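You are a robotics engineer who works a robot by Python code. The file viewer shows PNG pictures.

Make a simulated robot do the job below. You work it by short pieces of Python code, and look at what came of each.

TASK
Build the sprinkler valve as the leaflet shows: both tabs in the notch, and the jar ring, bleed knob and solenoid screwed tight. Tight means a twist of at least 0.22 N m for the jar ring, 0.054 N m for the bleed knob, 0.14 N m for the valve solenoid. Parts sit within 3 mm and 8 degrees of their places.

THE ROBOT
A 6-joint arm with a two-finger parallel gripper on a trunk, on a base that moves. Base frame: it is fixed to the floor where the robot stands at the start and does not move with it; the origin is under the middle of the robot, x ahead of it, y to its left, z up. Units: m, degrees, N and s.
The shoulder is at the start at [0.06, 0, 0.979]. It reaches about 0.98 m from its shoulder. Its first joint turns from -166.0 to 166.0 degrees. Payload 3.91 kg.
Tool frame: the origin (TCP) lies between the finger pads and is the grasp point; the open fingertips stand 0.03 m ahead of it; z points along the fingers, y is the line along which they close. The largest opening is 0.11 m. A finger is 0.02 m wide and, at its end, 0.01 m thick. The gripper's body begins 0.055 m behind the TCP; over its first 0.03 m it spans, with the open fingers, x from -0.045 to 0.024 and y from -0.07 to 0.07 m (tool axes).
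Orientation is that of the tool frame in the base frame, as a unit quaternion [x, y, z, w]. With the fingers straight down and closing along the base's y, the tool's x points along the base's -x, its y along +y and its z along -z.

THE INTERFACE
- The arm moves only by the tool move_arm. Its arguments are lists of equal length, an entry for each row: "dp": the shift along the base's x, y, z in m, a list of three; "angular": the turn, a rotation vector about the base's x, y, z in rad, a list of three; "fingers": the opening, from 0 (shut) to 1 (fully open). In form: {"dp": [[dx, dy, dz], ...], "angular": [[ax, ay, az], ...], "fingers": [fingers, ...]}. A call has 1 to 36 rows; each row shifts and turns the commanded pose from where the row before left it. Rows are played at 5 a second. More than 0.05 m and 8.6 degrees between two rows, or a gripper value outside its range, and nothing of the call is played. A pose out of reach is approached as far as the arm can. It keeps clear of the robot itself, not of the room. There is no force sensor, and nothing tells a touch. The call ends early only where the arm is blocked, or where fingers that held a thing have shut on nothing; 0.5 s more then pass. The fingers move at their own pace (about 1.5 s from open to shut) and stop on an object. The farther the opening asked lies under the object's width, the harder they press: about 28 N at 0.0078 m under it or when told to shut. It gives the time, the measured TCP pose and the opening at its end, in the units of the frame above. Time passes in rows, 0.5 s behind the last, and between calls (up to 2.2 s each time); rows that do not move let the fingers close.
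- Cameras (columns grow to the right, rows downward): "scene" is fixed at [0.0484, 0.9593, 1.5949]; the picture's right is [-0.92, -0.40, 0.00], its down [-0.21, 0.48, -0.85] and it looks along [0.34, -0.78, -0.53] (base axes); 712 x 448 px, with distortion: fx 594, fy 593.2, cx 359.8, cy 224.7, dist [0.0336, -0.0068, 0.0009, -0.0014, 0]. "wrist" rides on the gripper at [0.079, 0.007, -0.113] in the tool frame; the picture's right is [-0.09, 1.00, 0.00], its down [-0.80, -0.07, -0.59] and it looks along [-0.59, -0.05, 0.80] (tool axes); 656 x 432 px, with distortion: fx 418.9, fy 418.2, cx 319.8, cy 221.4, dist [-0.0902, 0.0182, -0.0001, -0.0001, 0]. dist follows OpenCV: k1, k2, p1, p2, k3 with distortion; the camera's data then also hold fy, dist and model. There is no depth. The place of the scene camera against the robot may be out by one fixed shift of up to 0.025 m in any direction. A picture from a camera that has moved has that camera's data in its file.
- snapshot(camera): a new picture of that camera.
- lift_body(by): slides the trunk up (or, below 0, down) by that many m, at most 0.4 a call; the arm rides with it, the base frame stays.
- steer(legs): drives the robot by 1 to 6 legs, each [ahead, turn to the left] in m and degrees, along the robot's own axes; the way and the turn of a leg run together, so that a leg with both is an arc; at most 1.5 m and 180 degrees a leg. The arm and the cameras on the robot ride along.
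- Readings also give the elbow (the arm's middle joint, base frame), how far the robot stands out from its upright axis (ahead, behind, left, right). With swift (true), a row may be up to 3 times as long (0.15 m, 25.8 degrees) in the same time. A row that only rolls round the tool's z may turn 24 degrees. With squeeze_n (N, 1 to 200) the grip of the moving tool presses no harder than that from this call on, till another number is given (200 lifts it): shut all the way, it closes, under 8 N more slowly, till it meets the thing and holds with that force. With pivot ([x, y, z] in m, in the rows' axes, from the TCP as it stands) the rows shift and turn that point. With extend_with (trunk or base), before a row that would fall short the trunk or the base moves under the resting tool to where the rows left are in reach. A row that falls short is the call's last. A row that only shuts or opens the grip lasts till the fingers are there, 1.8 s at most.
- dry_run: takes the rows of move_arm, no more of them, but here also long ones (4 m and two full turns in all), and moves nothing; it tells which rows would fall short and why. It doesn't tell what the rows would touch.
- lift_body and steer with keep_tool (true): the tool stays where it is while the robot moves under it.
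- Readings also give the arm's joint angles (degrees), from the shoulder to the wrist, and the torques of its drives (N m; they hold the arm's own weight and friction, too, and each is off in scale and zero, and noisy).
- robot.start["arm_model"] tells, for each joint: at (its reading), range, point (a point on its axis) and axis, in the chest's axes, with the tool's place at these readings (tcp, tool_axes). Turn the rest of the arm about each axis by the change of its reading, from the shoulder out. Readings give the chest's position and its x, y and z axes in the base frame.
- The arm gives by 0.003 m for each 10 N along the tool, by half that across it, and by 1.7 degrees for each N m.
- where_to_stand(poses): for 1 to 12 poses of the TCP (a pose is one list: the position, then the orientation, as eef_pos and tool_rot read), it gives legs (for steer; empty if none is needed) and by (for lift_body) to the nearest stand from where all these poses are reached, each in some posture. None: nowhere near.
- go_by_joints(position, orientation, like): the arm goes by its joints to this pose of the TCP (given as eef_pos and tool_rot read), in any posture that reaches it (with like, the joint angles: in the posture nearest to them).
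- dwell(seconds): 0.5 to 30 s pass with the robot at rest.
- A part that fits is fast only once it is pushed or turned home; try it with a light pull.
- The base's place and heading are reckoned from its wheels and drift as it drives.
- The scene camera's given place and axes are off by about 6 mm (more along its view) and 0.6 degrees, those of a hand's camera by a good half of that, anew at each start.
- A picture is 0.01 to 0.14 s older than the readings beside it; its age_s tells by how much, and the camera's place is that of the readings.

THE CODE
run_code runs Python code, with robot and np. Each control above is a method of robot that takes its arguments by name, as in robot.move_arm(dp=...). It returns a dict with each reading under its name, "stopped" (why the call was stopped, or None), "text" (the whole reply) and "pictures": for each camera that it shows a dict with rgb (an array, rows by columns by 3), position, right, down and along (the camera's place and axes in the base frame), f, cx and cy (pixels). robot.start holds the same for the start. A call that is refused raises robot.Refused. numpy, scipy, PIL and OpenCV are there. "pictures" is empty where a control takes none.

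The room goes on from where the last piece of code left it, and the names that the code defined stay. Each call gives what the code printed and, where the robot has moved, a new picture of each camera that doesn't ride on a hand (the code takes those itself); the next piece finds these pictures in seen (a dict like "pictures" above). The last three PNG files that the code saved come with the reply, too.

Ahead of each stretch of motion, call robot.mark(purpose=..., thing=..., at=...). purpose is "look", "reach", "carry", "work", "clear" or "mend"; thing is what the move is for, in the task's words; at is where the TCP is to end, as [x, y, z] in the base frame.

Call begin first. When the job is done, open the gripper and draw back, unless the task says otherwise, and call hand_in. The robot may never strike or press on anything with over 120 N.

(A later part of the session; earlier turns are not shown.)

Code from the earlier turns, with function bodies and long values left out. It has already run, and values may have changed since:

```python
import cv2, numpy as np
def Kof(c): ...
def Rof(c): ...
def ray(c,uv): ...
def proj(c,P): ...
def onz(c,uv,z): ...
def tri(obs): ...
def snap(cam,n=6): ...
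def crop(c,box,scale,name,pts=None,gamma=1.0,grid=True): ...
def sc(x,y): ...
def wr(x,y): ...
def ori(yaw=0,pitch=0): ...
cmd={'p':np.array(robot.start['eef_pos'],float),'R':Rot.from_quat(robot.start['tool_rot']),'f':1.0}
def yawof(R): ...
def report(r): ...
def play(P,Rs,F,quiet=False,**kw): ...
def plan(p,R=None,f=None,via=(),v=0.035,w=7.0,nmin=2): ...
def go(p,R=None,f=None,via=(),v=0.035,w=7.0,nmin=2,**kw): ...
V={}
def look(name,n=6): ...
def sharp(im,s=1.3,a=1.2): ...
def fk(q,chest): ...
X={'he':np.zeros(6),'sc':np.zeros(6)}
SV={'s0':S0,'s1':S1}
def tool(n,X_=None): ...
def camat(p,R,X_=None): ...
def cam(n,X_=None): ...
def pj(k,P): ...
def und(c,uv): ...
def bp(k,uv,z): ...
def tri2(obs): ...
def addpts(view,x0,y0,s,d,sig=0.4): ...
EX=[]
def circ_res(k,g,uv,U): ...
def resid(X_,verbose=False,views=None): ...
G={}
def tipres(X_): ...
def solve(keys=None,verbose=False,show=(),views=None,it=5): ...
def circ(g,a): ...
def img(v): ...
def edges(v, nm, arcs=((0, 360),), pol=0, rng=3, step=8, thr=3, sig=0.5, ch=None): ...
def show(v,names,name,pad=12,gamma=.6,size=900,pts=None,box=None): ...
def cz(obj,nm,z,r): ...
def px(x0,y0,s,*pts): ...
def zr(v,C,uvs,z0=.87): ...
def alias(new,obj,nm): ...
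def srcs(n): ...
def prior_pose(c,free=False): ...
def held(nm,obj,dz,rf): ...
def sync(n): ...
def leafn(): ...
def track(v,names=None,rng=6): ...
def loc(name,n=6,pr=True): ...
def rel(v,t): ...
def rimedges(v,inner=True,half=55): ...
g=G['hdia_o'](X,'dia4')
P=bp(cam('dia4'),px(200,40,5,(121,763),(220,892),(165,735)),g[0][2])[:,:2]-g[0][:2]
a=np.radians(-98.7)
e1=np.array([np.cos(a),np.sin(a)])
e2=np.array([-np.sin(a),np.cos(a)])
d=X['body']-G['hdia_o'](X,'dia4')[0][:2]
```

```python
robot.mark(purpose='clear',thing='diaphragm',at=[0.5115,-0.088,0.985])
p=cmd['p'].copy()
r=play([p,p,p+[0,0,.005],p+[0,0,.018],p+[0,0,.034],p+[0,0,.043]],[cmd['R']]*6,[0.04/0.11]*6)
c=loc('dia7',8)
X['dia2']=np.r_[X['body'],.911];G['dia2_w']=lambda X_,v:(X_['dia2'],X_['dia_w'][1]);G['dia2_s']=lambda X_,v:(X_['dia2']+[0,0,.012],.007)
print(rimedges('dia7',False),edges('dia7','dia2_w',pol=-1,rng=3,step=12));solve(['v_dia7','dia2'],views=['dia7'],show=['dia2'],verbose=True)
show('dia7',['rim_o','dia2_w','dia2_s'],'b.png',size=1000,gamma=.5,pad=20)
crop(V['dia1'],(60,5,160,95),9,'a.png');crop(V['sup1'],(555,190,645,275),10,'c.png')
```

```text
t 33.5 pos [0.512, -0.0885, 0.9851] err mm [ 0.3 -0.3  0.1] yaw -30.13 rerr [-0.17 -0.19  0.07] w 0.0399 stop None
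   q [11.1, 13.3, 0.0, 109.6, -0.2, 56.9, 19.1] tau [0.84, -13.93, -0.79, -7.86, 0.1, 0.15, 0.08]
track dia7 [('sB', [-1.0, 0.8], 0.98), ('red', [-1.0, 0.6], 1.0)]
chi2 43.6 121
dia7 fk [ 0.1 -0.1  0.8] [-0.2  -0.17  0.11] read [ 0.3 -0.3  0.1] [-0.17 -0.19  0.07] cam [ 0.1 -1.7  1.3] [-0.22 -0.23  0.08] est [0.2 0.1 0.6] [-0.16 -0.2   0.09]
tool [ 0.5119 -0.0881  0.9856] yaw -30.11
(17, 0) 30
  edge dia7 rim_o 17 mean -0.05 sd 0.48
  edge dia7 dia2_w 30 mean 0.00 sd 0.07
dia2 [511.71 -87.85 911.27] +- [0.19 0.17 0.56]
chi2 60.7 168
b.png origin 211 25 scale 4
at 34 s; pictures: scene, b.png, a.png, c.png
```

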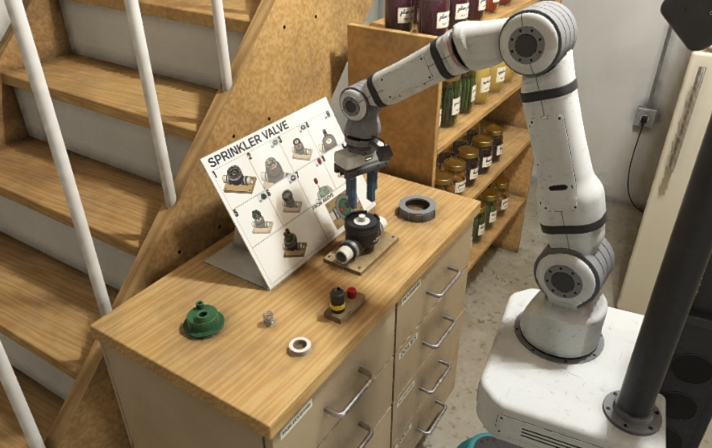

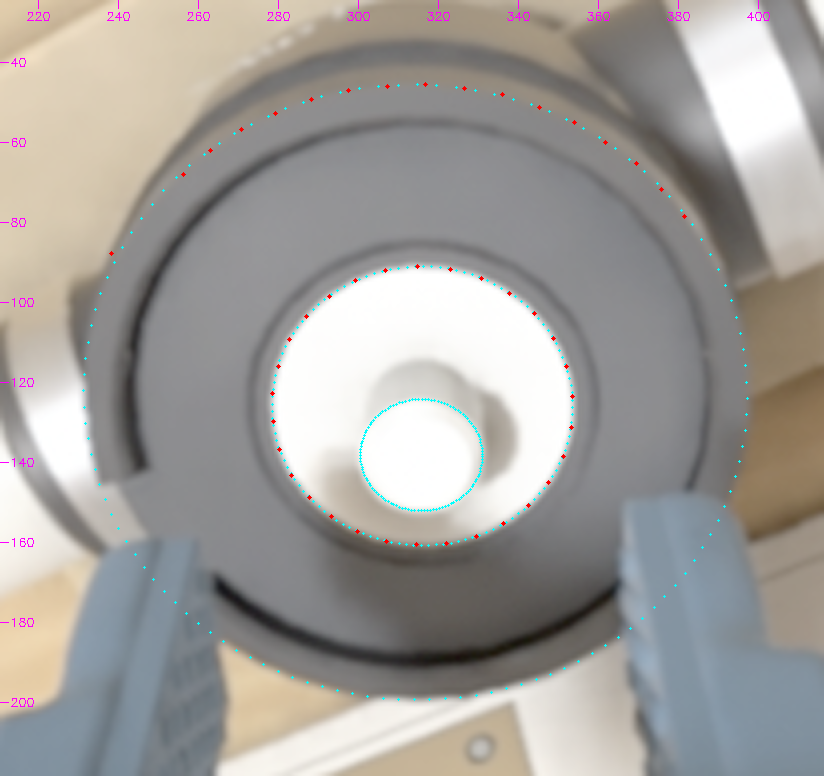

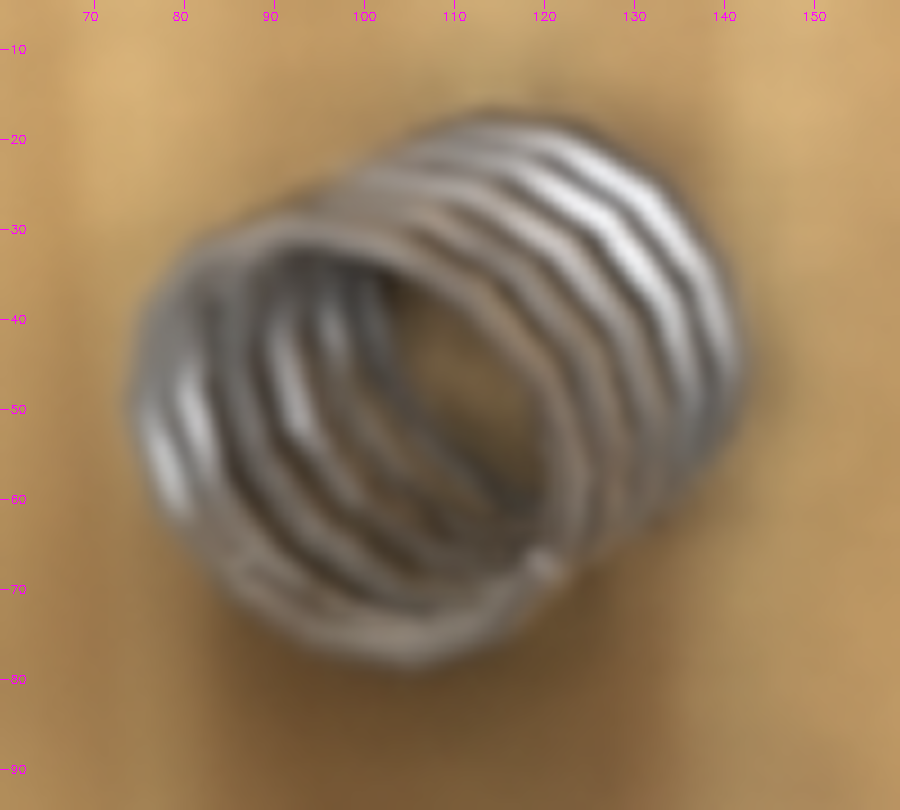

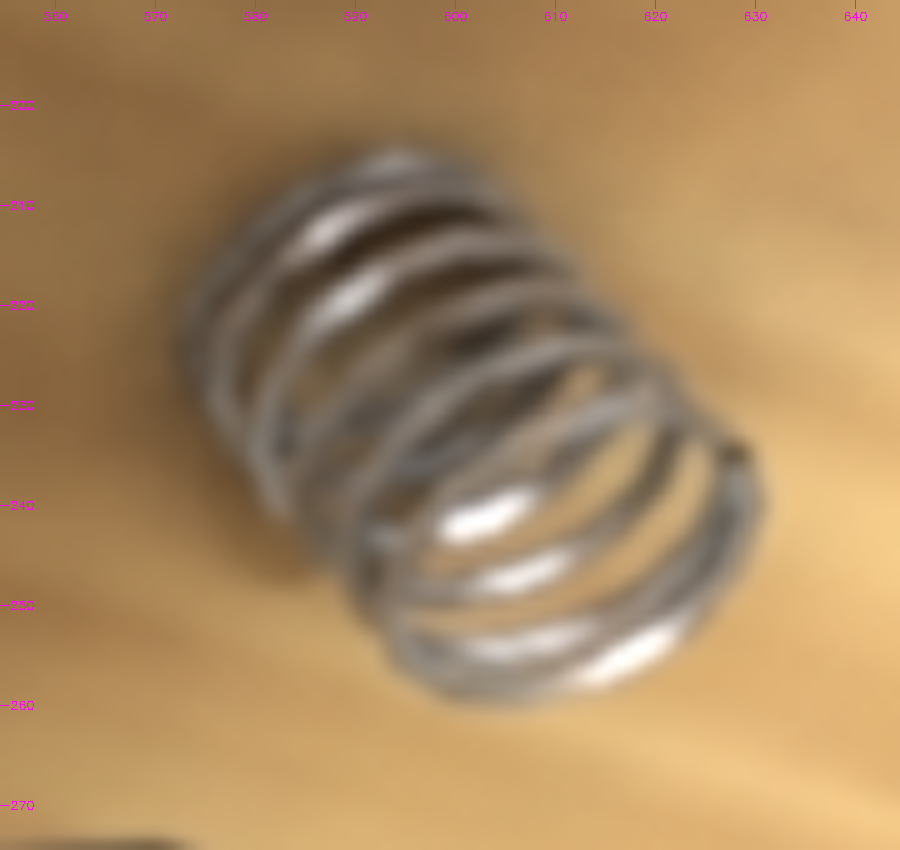

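```python
T=tri2([('dia1',px(60,5,9,(355,440))),('sup1',px(555,190,10,(575,540))),('w0',px(280,100,6,(178,668)))]);B=tri2([('dia1',px(60,5,9,(545,330))),('sup1',px(555,190,10,(345,300)))]);print(T,B)
print(zr('dia1',T[:2],px(60,5,9,(128,410),(410,673),(290,213),(592,490))))
X['spr']=(T[:2]+B[:2])/2;cz('spr','spr_t',T[2],.0102);cz('spr','spr_b',B[2],.0102)
robot.mark(purpose='reach',thing='spring',at=[float(T[0]),float(T[1]),0.872])
r=go(np.r_[X['spr'],0.905]+[0,.0008,0],ori(0),f=0.044/0.11,via=[[0.565,0.17,0.985],np.r_[X['spr'],0.95]])
c=look('spr1',8);srcs('spr1')
crop(c,(0,0,656,300),2,'w.png',gamma=0.7)
show('spr1',['spr_t','spr_b'],'b.png',pad=25,size=1000,gamma=1)
```

```text
[0.5772 0.2115 0.8512] [0.5786 0.2125 0.8274]
[0.852  0.0101] [-0.0384  0.3928 -1.1352  0.7808]
[0.852  0.0101]
t 36.8 pos [0.579, 0.2123, 0.9042] err mm [ 1.1 -0.5 -0.8] yaw -0.11 rerr [-0.23  0.11 -0.11] w 0.0438 stop None
   q [-22.2, 31.6, 0.0, 95.1, -0.1, 53.4, 22.4] tau [0.43, -20.77, -0.83, -7.28, 0.16, 0.03, 0.17]
spr1 fk [ 1.  -0.4 -0.3] [-0.11  0.05 -0.14] read [ 1.1 -0.5 -0.8] [-0.23  0.11 -0.11] cam [ 1.5 -1.  -0.8] [-0.01  0.05 -0.18] est [ 1.2 -0.6 -0.6] [-0.11  0.07 -0.14]
b.png origin 267 79 scale 8
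at 37 s; pictures: scene, w.png, b.png
```

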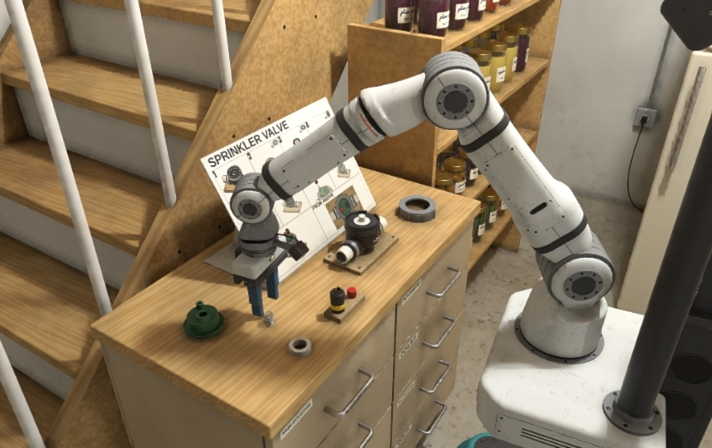

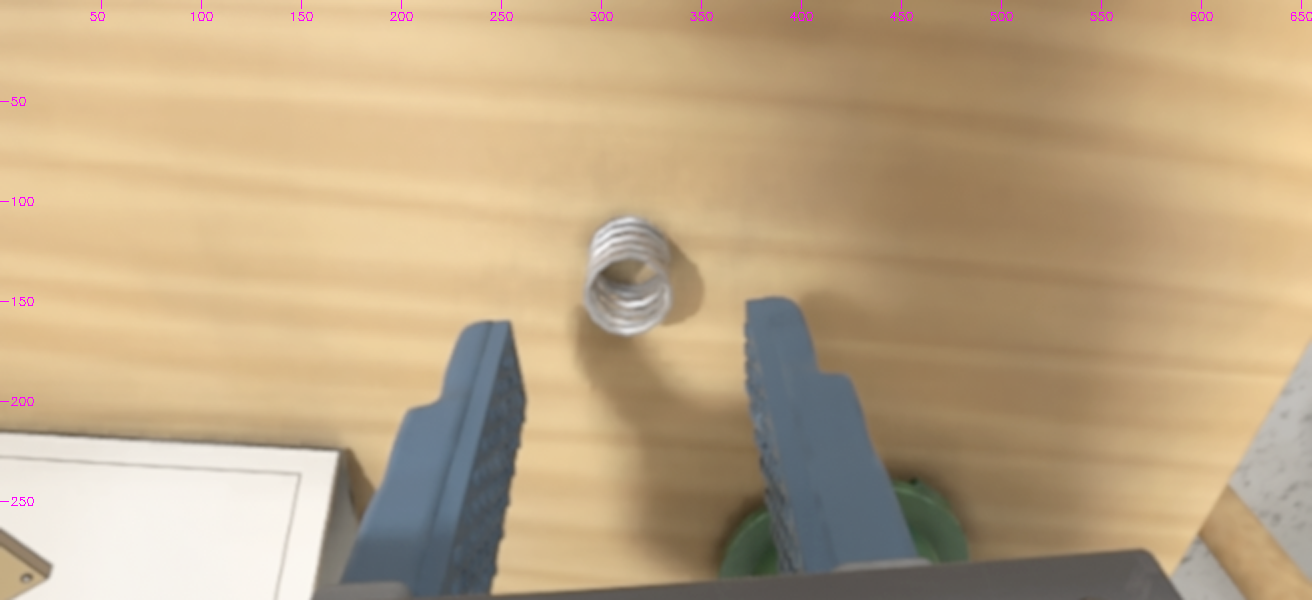

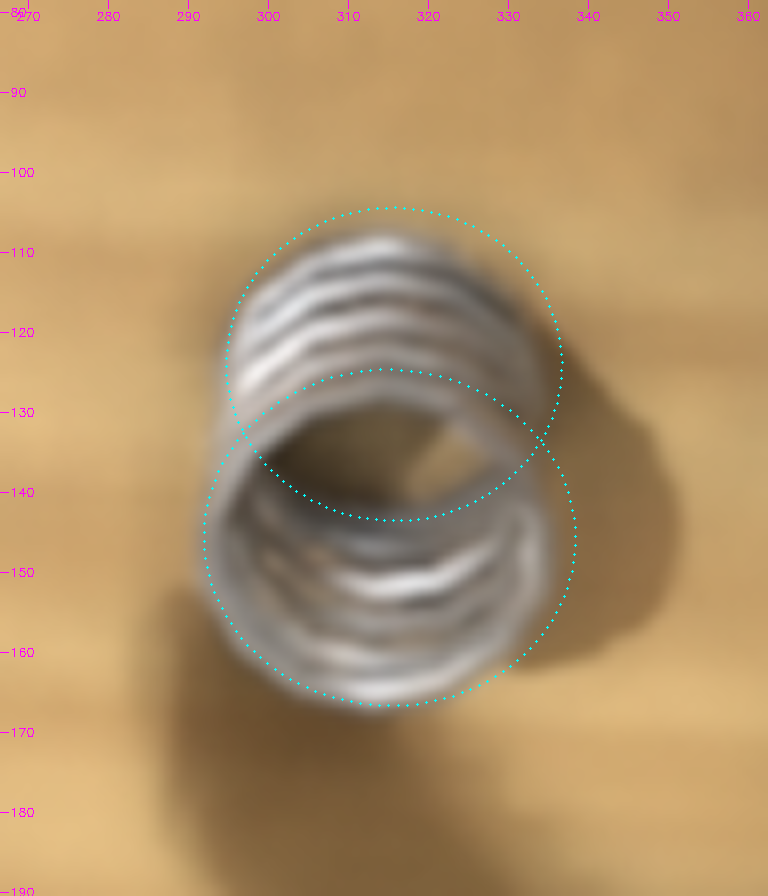

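```python
addpts('spr1',0,0,2,dict(cL=(340,450),fL=(300.5,474.5)))
addpts('spr1',267,79,8,dict(sprT=(372,543)),.7);addpts('dia1',60,5,9,dict(sprT=(355,440)),1);addpts('sup1',555,190,10,dict(sprT=(575,540)),1)
X['p_sprT']=T.copy()
solve(['v_spr1','p_sprT'],show='all')
X['spr']=bp(cam('spr1'),px(267,79,8,(372,543)),X['p_sprT'][2])[:2];print(X['spr'],tool('spr1')[0])
X['spr_t']=np.array([X['p_sprT'][2],.0096]);X['spr_b']=np.array([.8315,.0096])
r=go(rel('spr1',np.r_[X['spr'],0.8695]),f=0.032/0.11,v=0.012)
c=look('spr2',6);srcs('spr2')
show('spr2',['spr_t','spr_b'],'b.png',pad=45,size=1000,gamma=1)
```

```text
v_spr1 [-0.32 -0.15  0.04 -0.01  0.   -0.02] +- [0.28 0.24 0.36 0.07 0.07 0.07]
p_sprT [577.06 211.06 851.93] +- [0.39 0.31 0.69]
chi2 675.3 1306
[0.5772 0.2109] [0.5788 0.2121 0.9045]
t 38.0 pos [0.5759, 0.2102, 0.8693] err mm [-0.5 -1.4 -0.7] yaw -0.11 rerr [-0.23  0.11 -0.11] w 0.0315 stop None
   q [-22.1, 34.0, 0.0, 97.2, -0.1, 48.9, 22.3] tau [0.09, -20.47, -0.98, -7.44, 0.08, 0.18, 0.16]
spr2 fk [ 0.5 -1.1 -0.3] [-0.1   0.06 -0.14] read [-0.5 -1.4 -0.7] [-0.23  0.11 -0.11] cam [ 1.  -1.6  1.2] [-0.   -0.01 -0.23] est [ 0.4 -1.3 -0. ] [-0.11  0.06 -0.16]
b.png origin 246 99 scale 6
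at 38 s; pictures: scene, b.png
```

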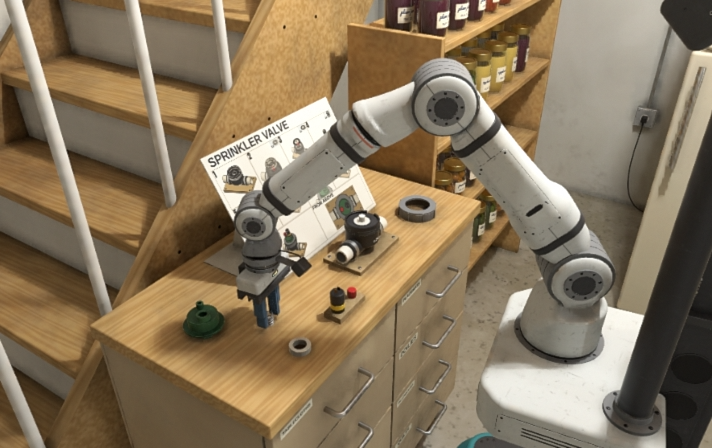

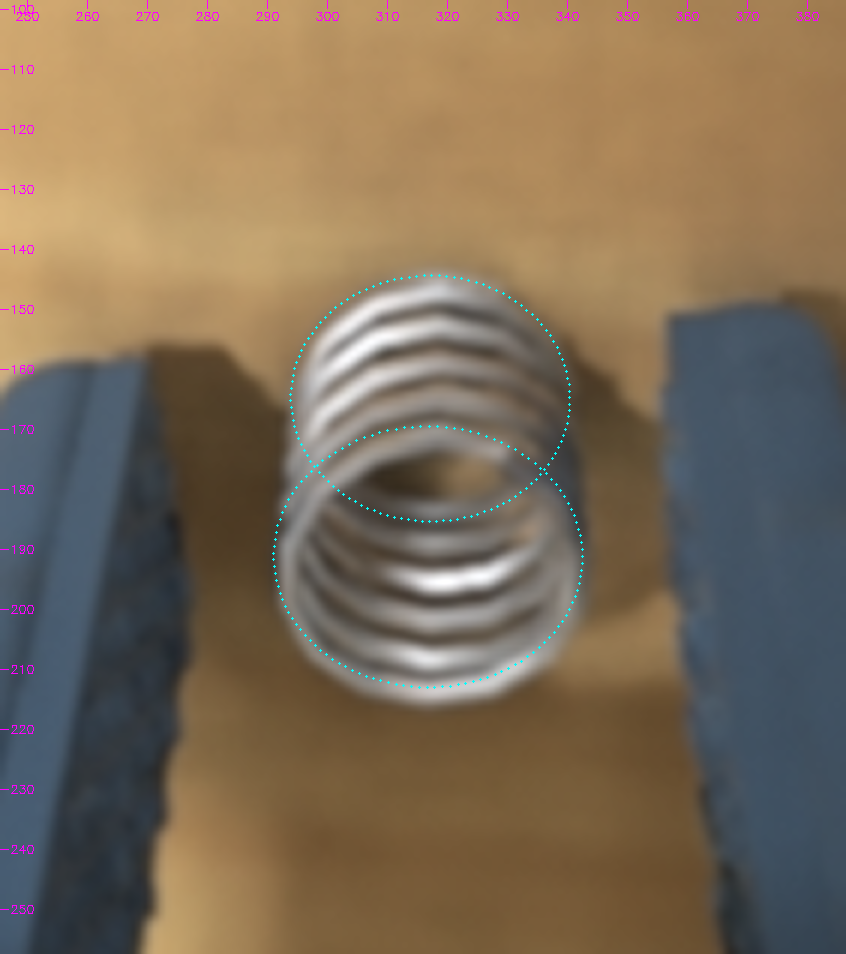

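```python
p=cmd['p']+[0.0005,0.0006,0]
r=play([p,p],[cmd['R']]*2,[0.025/0.11,0],squeeze_n=10)
c=look('spr3',4)
assert 0.015<r['width']<0.022
robot.mark(purpose='carry',thing='spring',at=[0.5115,-0.088,0.950])
r=go([0.511,-0.0875,0.9695],ori(0),via=[[0.577,0.212,0.95],[0.54,0.06,1.0],[0.511,-0.0875,1.0]],v=0.035)
c=loc('spr4',8)
crop(V['spr3'],(265,95,370,230),7,'a.png')
show('spr4',['rim_o','dia2_w','dia2_s'],'b.png',box=(265,95,370,230),size=945,gamma=1.3)
```

```text
t 39.6 pos [0.579, 0.2104, 0.8701] err mm [ 2.1 -1.8  0.1] yaw -0.11 rerr [ 0.   -0.23 -0.11] w 0.0207 stop None
   q [-22.1, 34.0, 0.0, 97.1, -0.1, 48.6, 22.3] tau [0.33, -20.23, -0.99, -7.48, 0.05, 0.14, 0.12]
t 43.3 pos [0.5098, -0.0888, 0.9689] err mm [-1.2 -1.3 -0.6] yaw -0.11 rerr [ 0.11 -0.11 -0.11] w 0.0207 stop None
   q [11.3, 14.2, 0.0, 111.2, 0.1, 54.4, -11.2] tau [-0.05, -15.06, -0.86, -7.88, 0.01, 0.11, 0.17]
track spr4 [('sA', [0.6, -0.4], 0.96), ('sB', [0.0, -0.4], 0.98), ('sD', [-0.3, -0.4], 0.96), ('red', [0.0, -0.2], 1.0), ('l4', [-0.5, -0.4], 0.98)]
chi2 48.5 139
spr4 fk [-1.1 -1.2 -0. ] [ 0.04 -0.22 -0.16] read [-1.2 -1.3 -0.6] [ 0.11 -0.11 -0.11] cam [-0.8 -2.2 -0.2] [ 0.2  -0.16 -0.11] est [-0.8 -1.5 -0.4] [ 0.1  -0.17 -0.09]
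tool [ 0.5102 -0.089   0.9691] yaw -0.09
b.png origin 265 95 scale 7
at 43 s; pictures: scene, a.png, b.png
```

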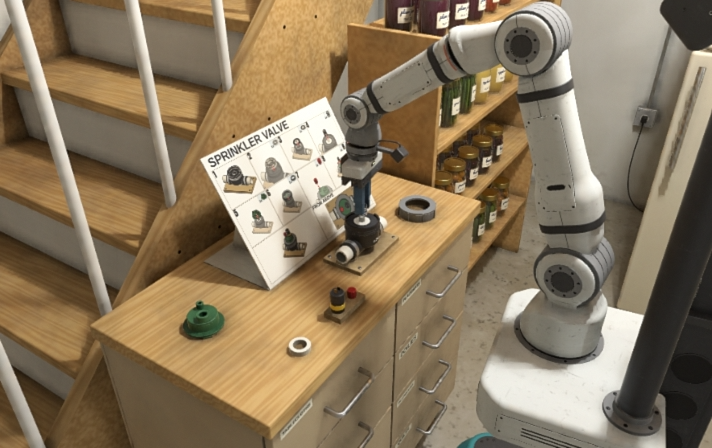

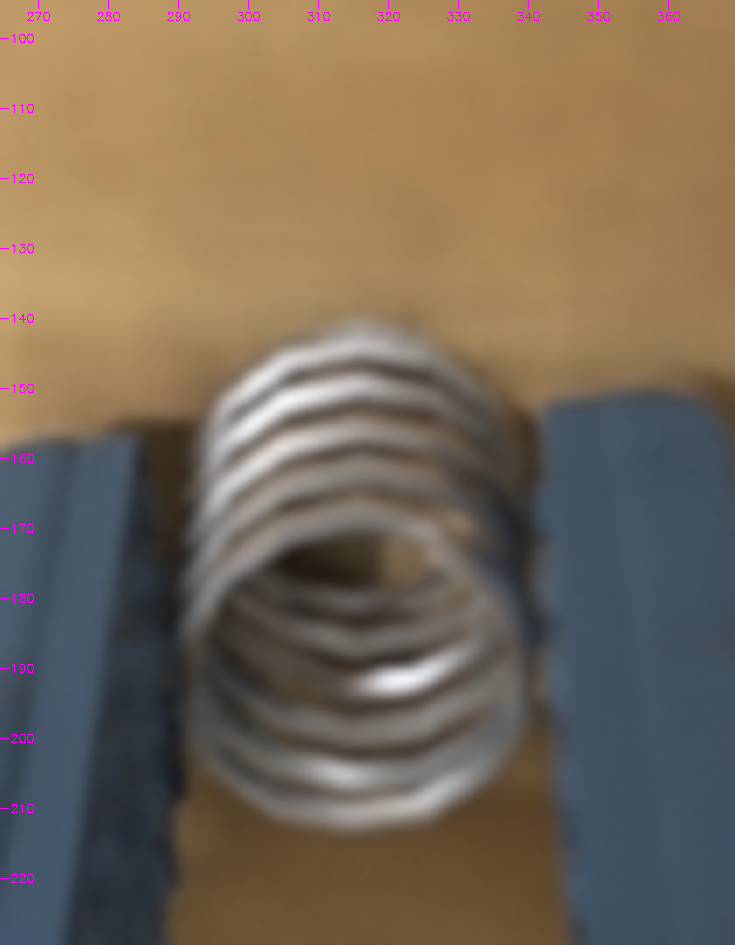

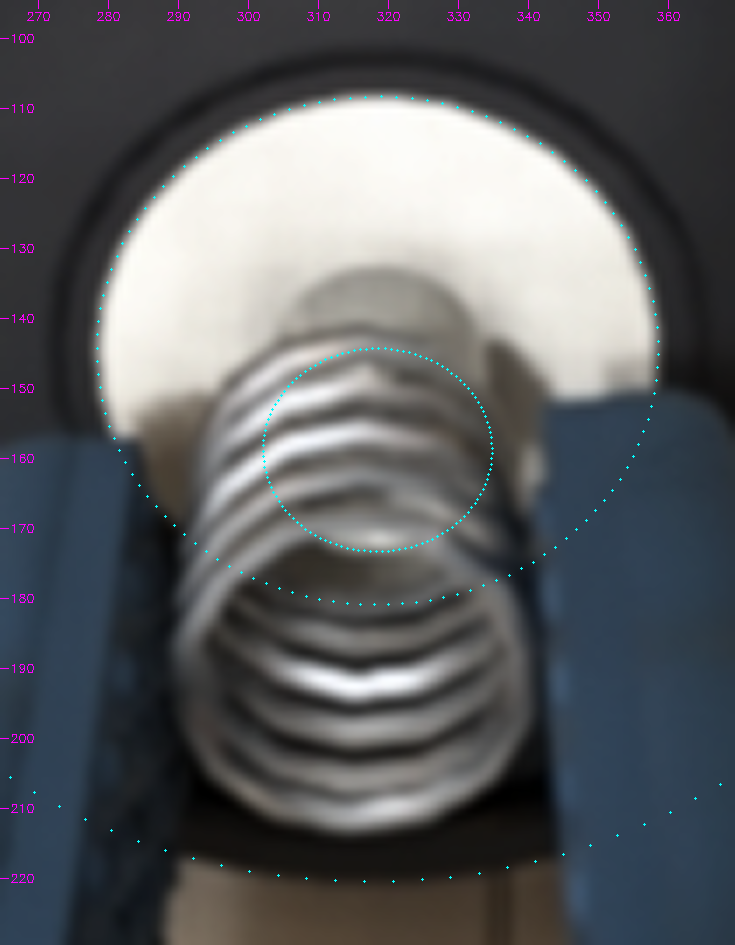

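```python
srcs('spr3')
hz=tool('spr3')[0][2]-0.8315
p,R=tool('spr4')
Pb=bp(cam('spr4'),[[316,140.6]],p[2]-hz)+[.0097,0,0];Pt=bp(cam('spr4'),[[315,190]],p[2]-hz+.0215);print(hz,Pb,Pt,p,X['dia2'])
X['hspr']=R.inv().apply(np.r_[(Pb[0]+Pt[0])/2,Pt[1],Pb[2]]-p);print(X['hspr'])
held('hspr_b','hspr',0,.0097);held('hspr_t','hspr',-.0215,.0097)
d=X['dia2'][:2]-G['hspr_b'](X,'spr4')[0][:2];print(d)
r=go(cmd['p']+np.r_[d,-0.005],v=0.005)
c=loc('spr5',6);print(G['hspr_b'](X,'spr5'),X['dia2'])
show('spr5',['dia2_w','dia2_s','hspr_b','hspr_t'],'b.png',box=(265,95,370,230),size=945,gamma=1.3)
```

```text
spr3 fk [ 1.7 -1.   0.2] [ 0.05 -0.31 -0.14] read [ 2.1 -1.8  0.1] [ 0.   -0.23 -0.11] cam [ 1.  -1.4 -0.2] [ 0.09 -0.18 -0.18] est [ 1.6 -1.3  0.1] [ 0.05 -0.24 -0.14]
0.03857375328187418 [ 0.5092 -0.0877  0.9305] [ 0.5091 -0.0889  0.952 ] [ 0.5102 -0.089   0.9691] [ 0.5117 -0.0878  0.9113]
[0.0012 0.0001 0.0386]
[0.0026 0.001 ]
t 43.9 pos [0.5137, -0.0883, 0.9642] err mm [ 0.1 -1.8 -0.3] yaw -0.11 rerr [ 0.   -0.23 -0.11] w 0.0207 stop None
   q [11.1, 14.9, 0.0, 111.1, 0.1, 53.9, -11.0] tau [0.24, -15.09, -0.87, -7.48, 0.11, 0.03, 0.11]
track spr5 [('sA', [-0.4, -0.4], 0.93), ('sD', [-0.8, -0.2], 0.95), ('red', [-0.3, -0.0], 1.0)]
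chi2 47.3 141
spr5 fk [-0.9 -1.1 -0.1] [ 0.06 -0.12 -0.16] read [ 0.1 -1.8 -0.3] [ 0.   -0.23 -0.11] cam [ 0.2 -2.2  1.5] [ 0.09 -0.27 -0.04] est [-0.2 -1.3  0.2] [ 0.07 -0.22 -0.12]
tool [ 0.5134 -0.0878  0.9647] yaw -0.12
(array([ 0.5124, -0.0877,  0.9261]), 0.0097, array([-0.0038, -0.0012,  1.    ])) [ 0.5117 -0.0878  0.9113]
b.png origin 265 95 scale 7
at 44 s; pictures: scene, b.png
```

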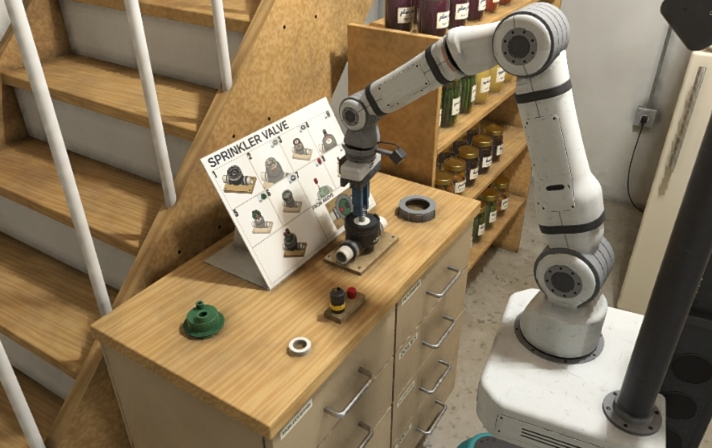

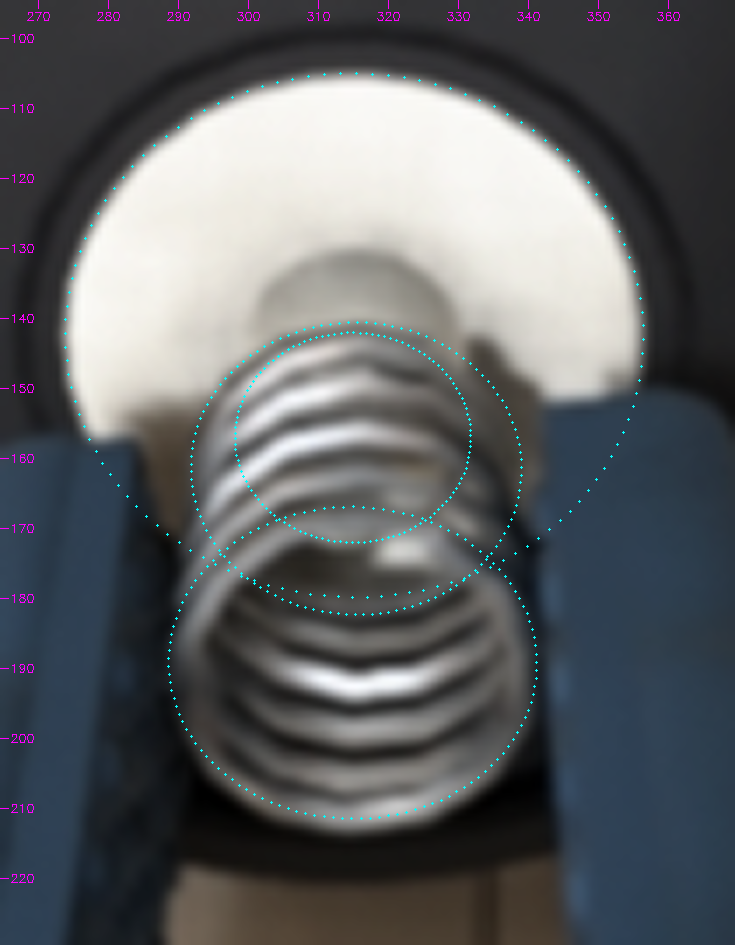

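```python
p=cmd['p'].copy()
r=play([p+[-.0006,0,-.001],p+[-.0007,0,-.004],p+[-.0007,0,-.008],p+[-.0007,0,-.012],p+[-.0007,0,-.0143]],[cmd['R']]*5,[0]*5)
c=loc('spr6',6);print(G['hspr_b'](X,'spr6'),X['dia2'])
show('spr6',['dia2_w','dia2_s','hspr_b','hspr_t'],'b.png',box=(255,95,380,230),size=945,gamma=1.3)
```

```text
t 45.2 pos [0.5132, -0.0887, 0.9525] err mm [ 0.3 -2.2  2.3] yaw -0.11 rerr [ 0.   -0.23 -0.11] w 0.0207 stop None
   q [11.0, 15.8, 0.0, 112.0, 0.0, 51.9, -10.9] tau [0.11, -14.14, -0.79, -7.11, 0.19, 0.09, 0.11]
track spr6 [('sA', [-0.6, -0.0], 0.97), ('sB', [-0.8, 0.2], 0.98), ('sD', [-1.1, 0.8], 0.88), ('red', [-0.6, 0.4], 1.0)]
chi2 52.0 149
spr6 fk [ 0.1 -0.7  2.1] [-0.06 -0.3  -0.1 ] read [ 0.3 -2.2  2.3] [ 0.   -0.23 -0.11] cam [ 0.1 -1.3  2. ] [ 0.05 -0.25 -0.15] est [ 0.2 -0.9  1.7] [ 0.03 -0.25 -0.14]
tool [ 0.5131 -0.0874  0.9519] yaw -0.14
(array([ 0.5121, -0.0873,  0.9134]), 0.0097, array([-0.0043, -0.0006,  1.    ])) [ 0.5117 -0.0878  0.9113]
b.png origin 255 95 scale 7
at 45 s; pictures: scene, b.png
```

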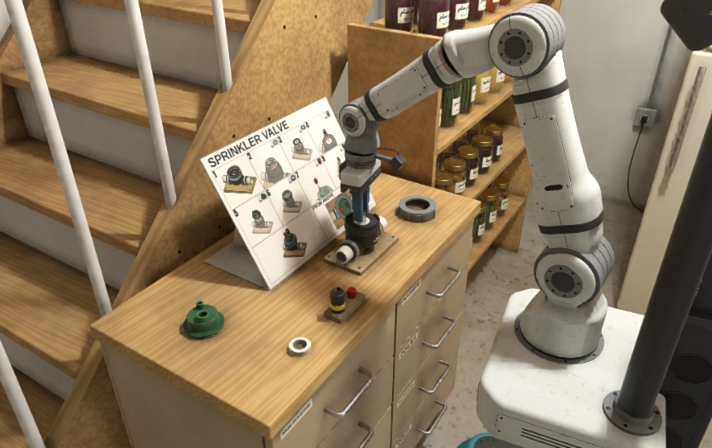

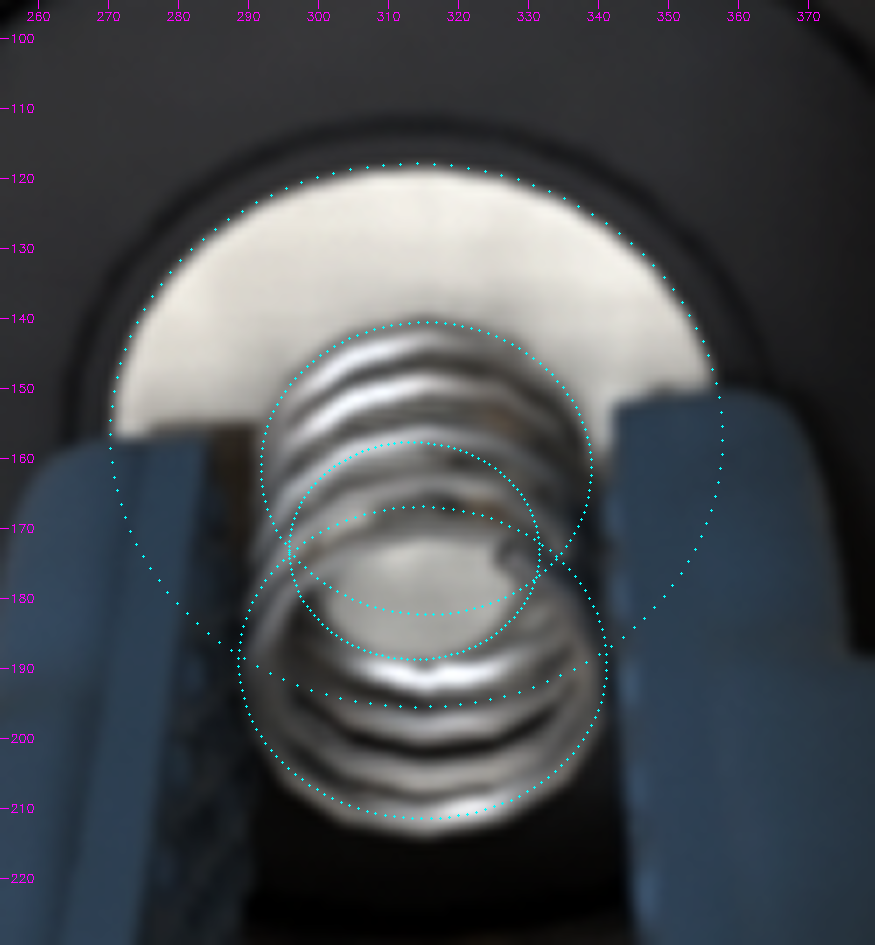

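```python
robot.mark(purpose='clear',thing='spring',at=[0.512,-0.088,0.995])
p=cmd['p'].copy()
r=play([p+[0,0,.001],p+[0,0,.002],p+[0,0,.007],p+[0,0,.02],p+[0,0,.036],p+[0,0,.045]],[cmd['R']]*6,[0.05/0.11]*6)
c=loc('spr7',8)
show('spr7',['rim_o','dia2_w',(X['dia2']+[0,0,.001],.0097),(X['dia2']+[0,0,.023],.0097)],'b.png',size=900,gamma=1)
SV['s5']=snap('scene',12)
crop(SV['s5'],(175,292,232,345),18,'a.png',gamma=.7);crop(V['w0'],(322,235,388,296),15,'c.png',gamma=.7)
```

```text
t 46.8 pos [0.5135, -0.0874, 0.9957] err mm [ 0.6 -0.9  0.5] yaw -0.11 rerr [ 0.   -0.23 -0.11] w 0.0499 stop None
   q [11.0, 12.9, 0.0, 108.5, 0.0, 58.3, -10.9] tau [0.27, -14.33, -0.85, -7.65, 0.1, 0.04, 0.14]
track spr7 [('sA', [-0.5, -0.2], 0.94), ('sD', [-1.0, 0.3], 0.96), ('l4', [-1.4, 0.3], 0.97)]
chi2 51.6 153
spr7 fk [ 1.2 -0.8  0.2] [-0.06 -0.3  -0.1 ] read [ 0.6 -0.9  0.5] [ 0.   -0.23 -0.11] cam [ 0.9 -2.1  0.6] [ 0.03 -0.4  -0.06] est [ 1.2 -0.7 -0.1] [ 0.02 -0.31 -0.07]
tool [ 0.5141 -0.0872  0.9951] yaw -0.07
b.png origin 220 22 scale 4
at 47 s; pictures: scene, b.png, a.png, c.png
```

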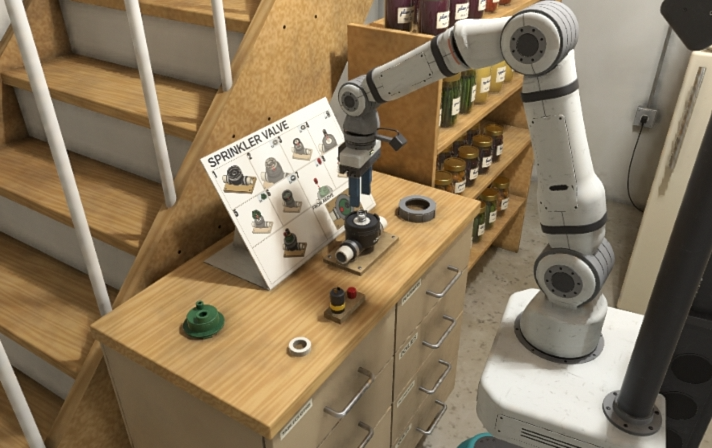

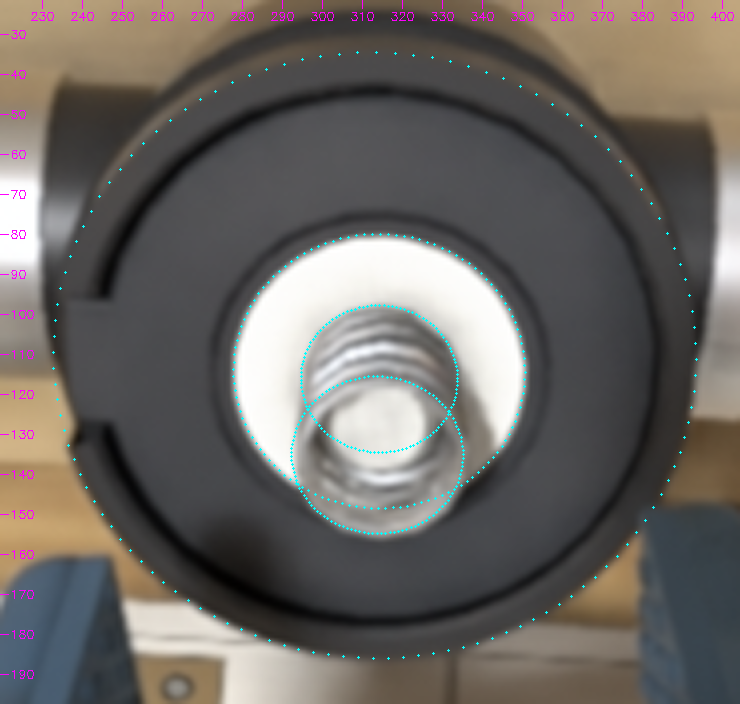

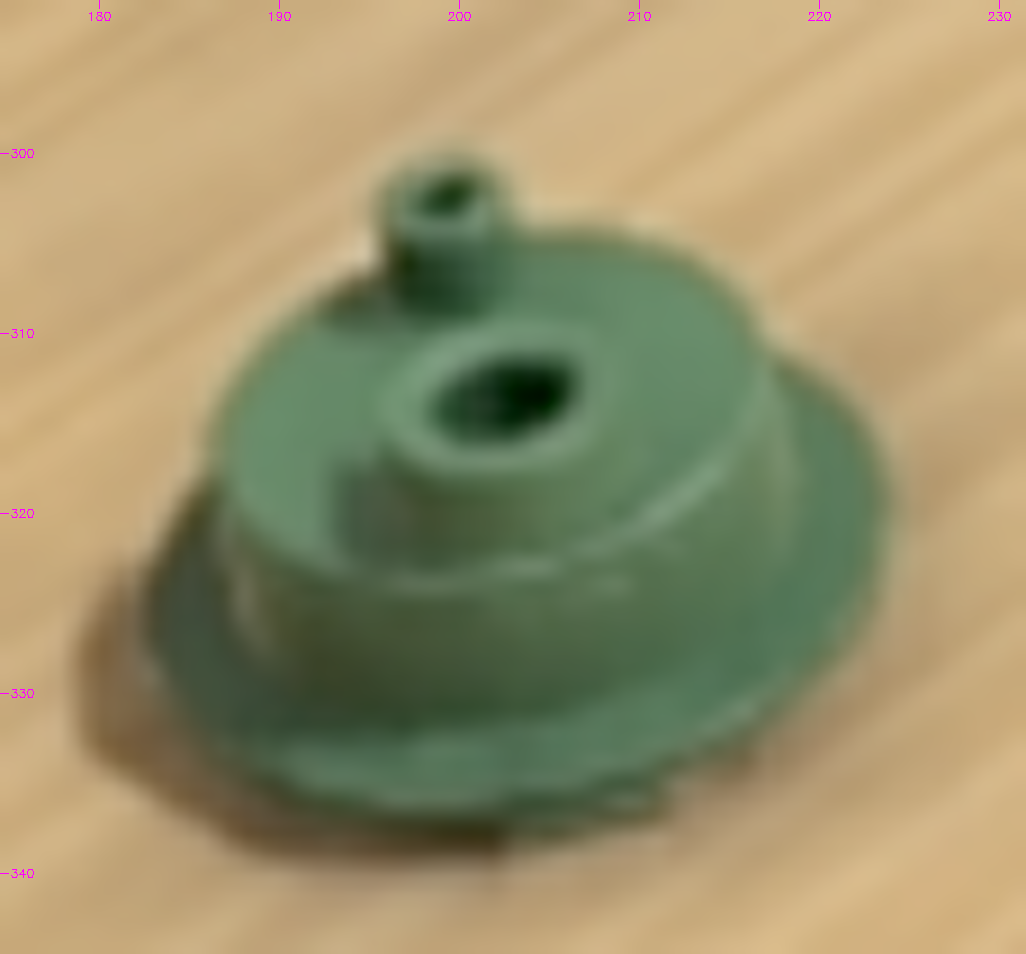

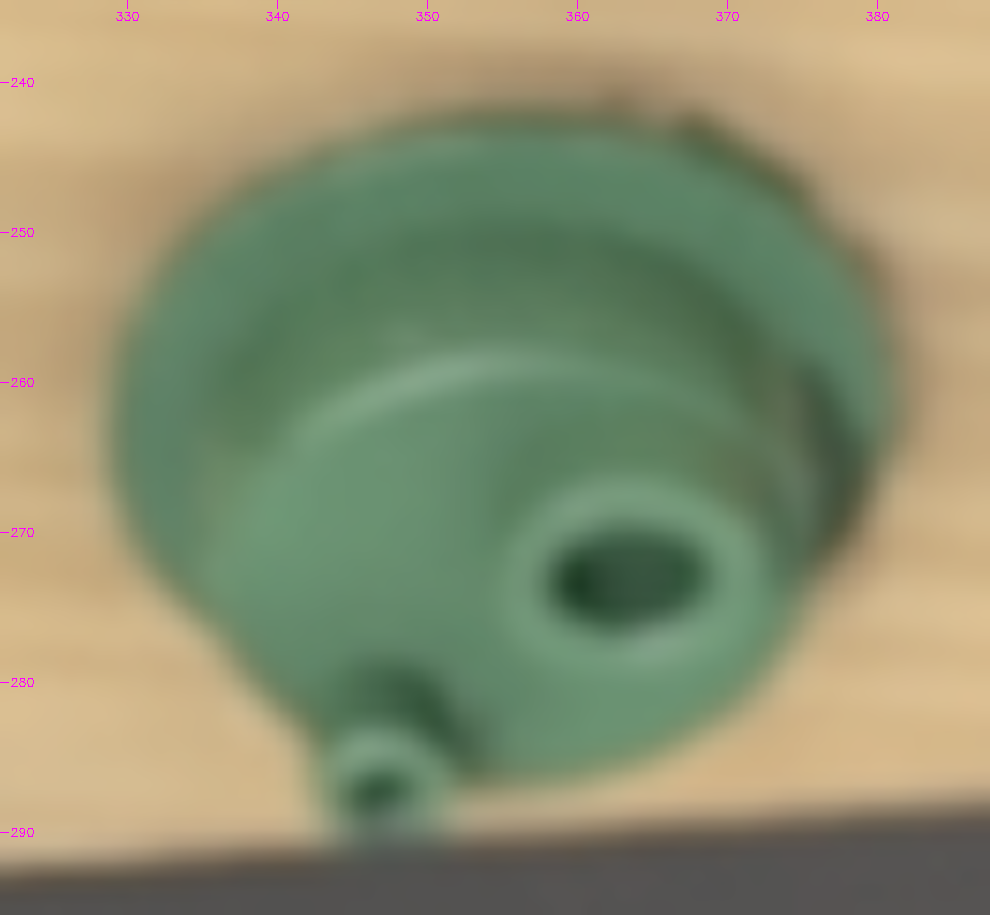

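```python
print(X['p_port'],X['p_hole'])
C=tri2([('s5',px(175,292,18,(490,408))),('w0',px(322,235,15,(495,570)))]);print(C)
C2=tri2([('s5',px(175,292,18,(515,557))),('w0',px(322,235,15,(503,410)))]);print(C2)
robot.mark(purpose='reach',thing='bonnet',at=[float(C[0]),float(C[1]),0.872])
r=go([C[0]-.0008,C[1]+.001,0.915],ori(-44.3),f=0.08/0.11,via=[[0.56,0.12,1.0],[C[0],C[1],0.98]])
c=look('bon1',8);srcs('bon1')
crop(c,(0,0,656,300),2,'w.png',gamma=0.7)
crop(c,(215,35,415,215),6,'b.png',gamma=0.7)
```

```text
[0.7017 0.2521 0.8697] [0.6763 0.2769 0.8697]
[0.6889 0.2649 0.8547]
[0.6866 0.267  0.8358]
t 50.8 pos [0.6875, 0.2647, 0.9153] err mm [-0.6 -1.2  0.3] yaw -44.31 rerr [ 0.11 -0.04 -0.01] w 0.0794 stop None
   q [-22.9, 48.0, 0.0, 63.2, 0.0, 68.8, 67.3] tau [0.33, -25.93, -0.83, -8.22, 0.1, 0.03, 0.09]
bon1 fk [-0.8  0.1  0.5] [ 0.01 -0.01 -0.1 ] read [-0.6 -1.2  0.3] [ 0.11 -0.04 -0.01] cam [ 0.7 -1.2  1.2] [ 0.01 -0.03 -0.06] est [-0.4 -0.5  0.6] [ 0.04 -0.03 -0.06]
at 51 s; pictures: scene, w.png, b.png
```

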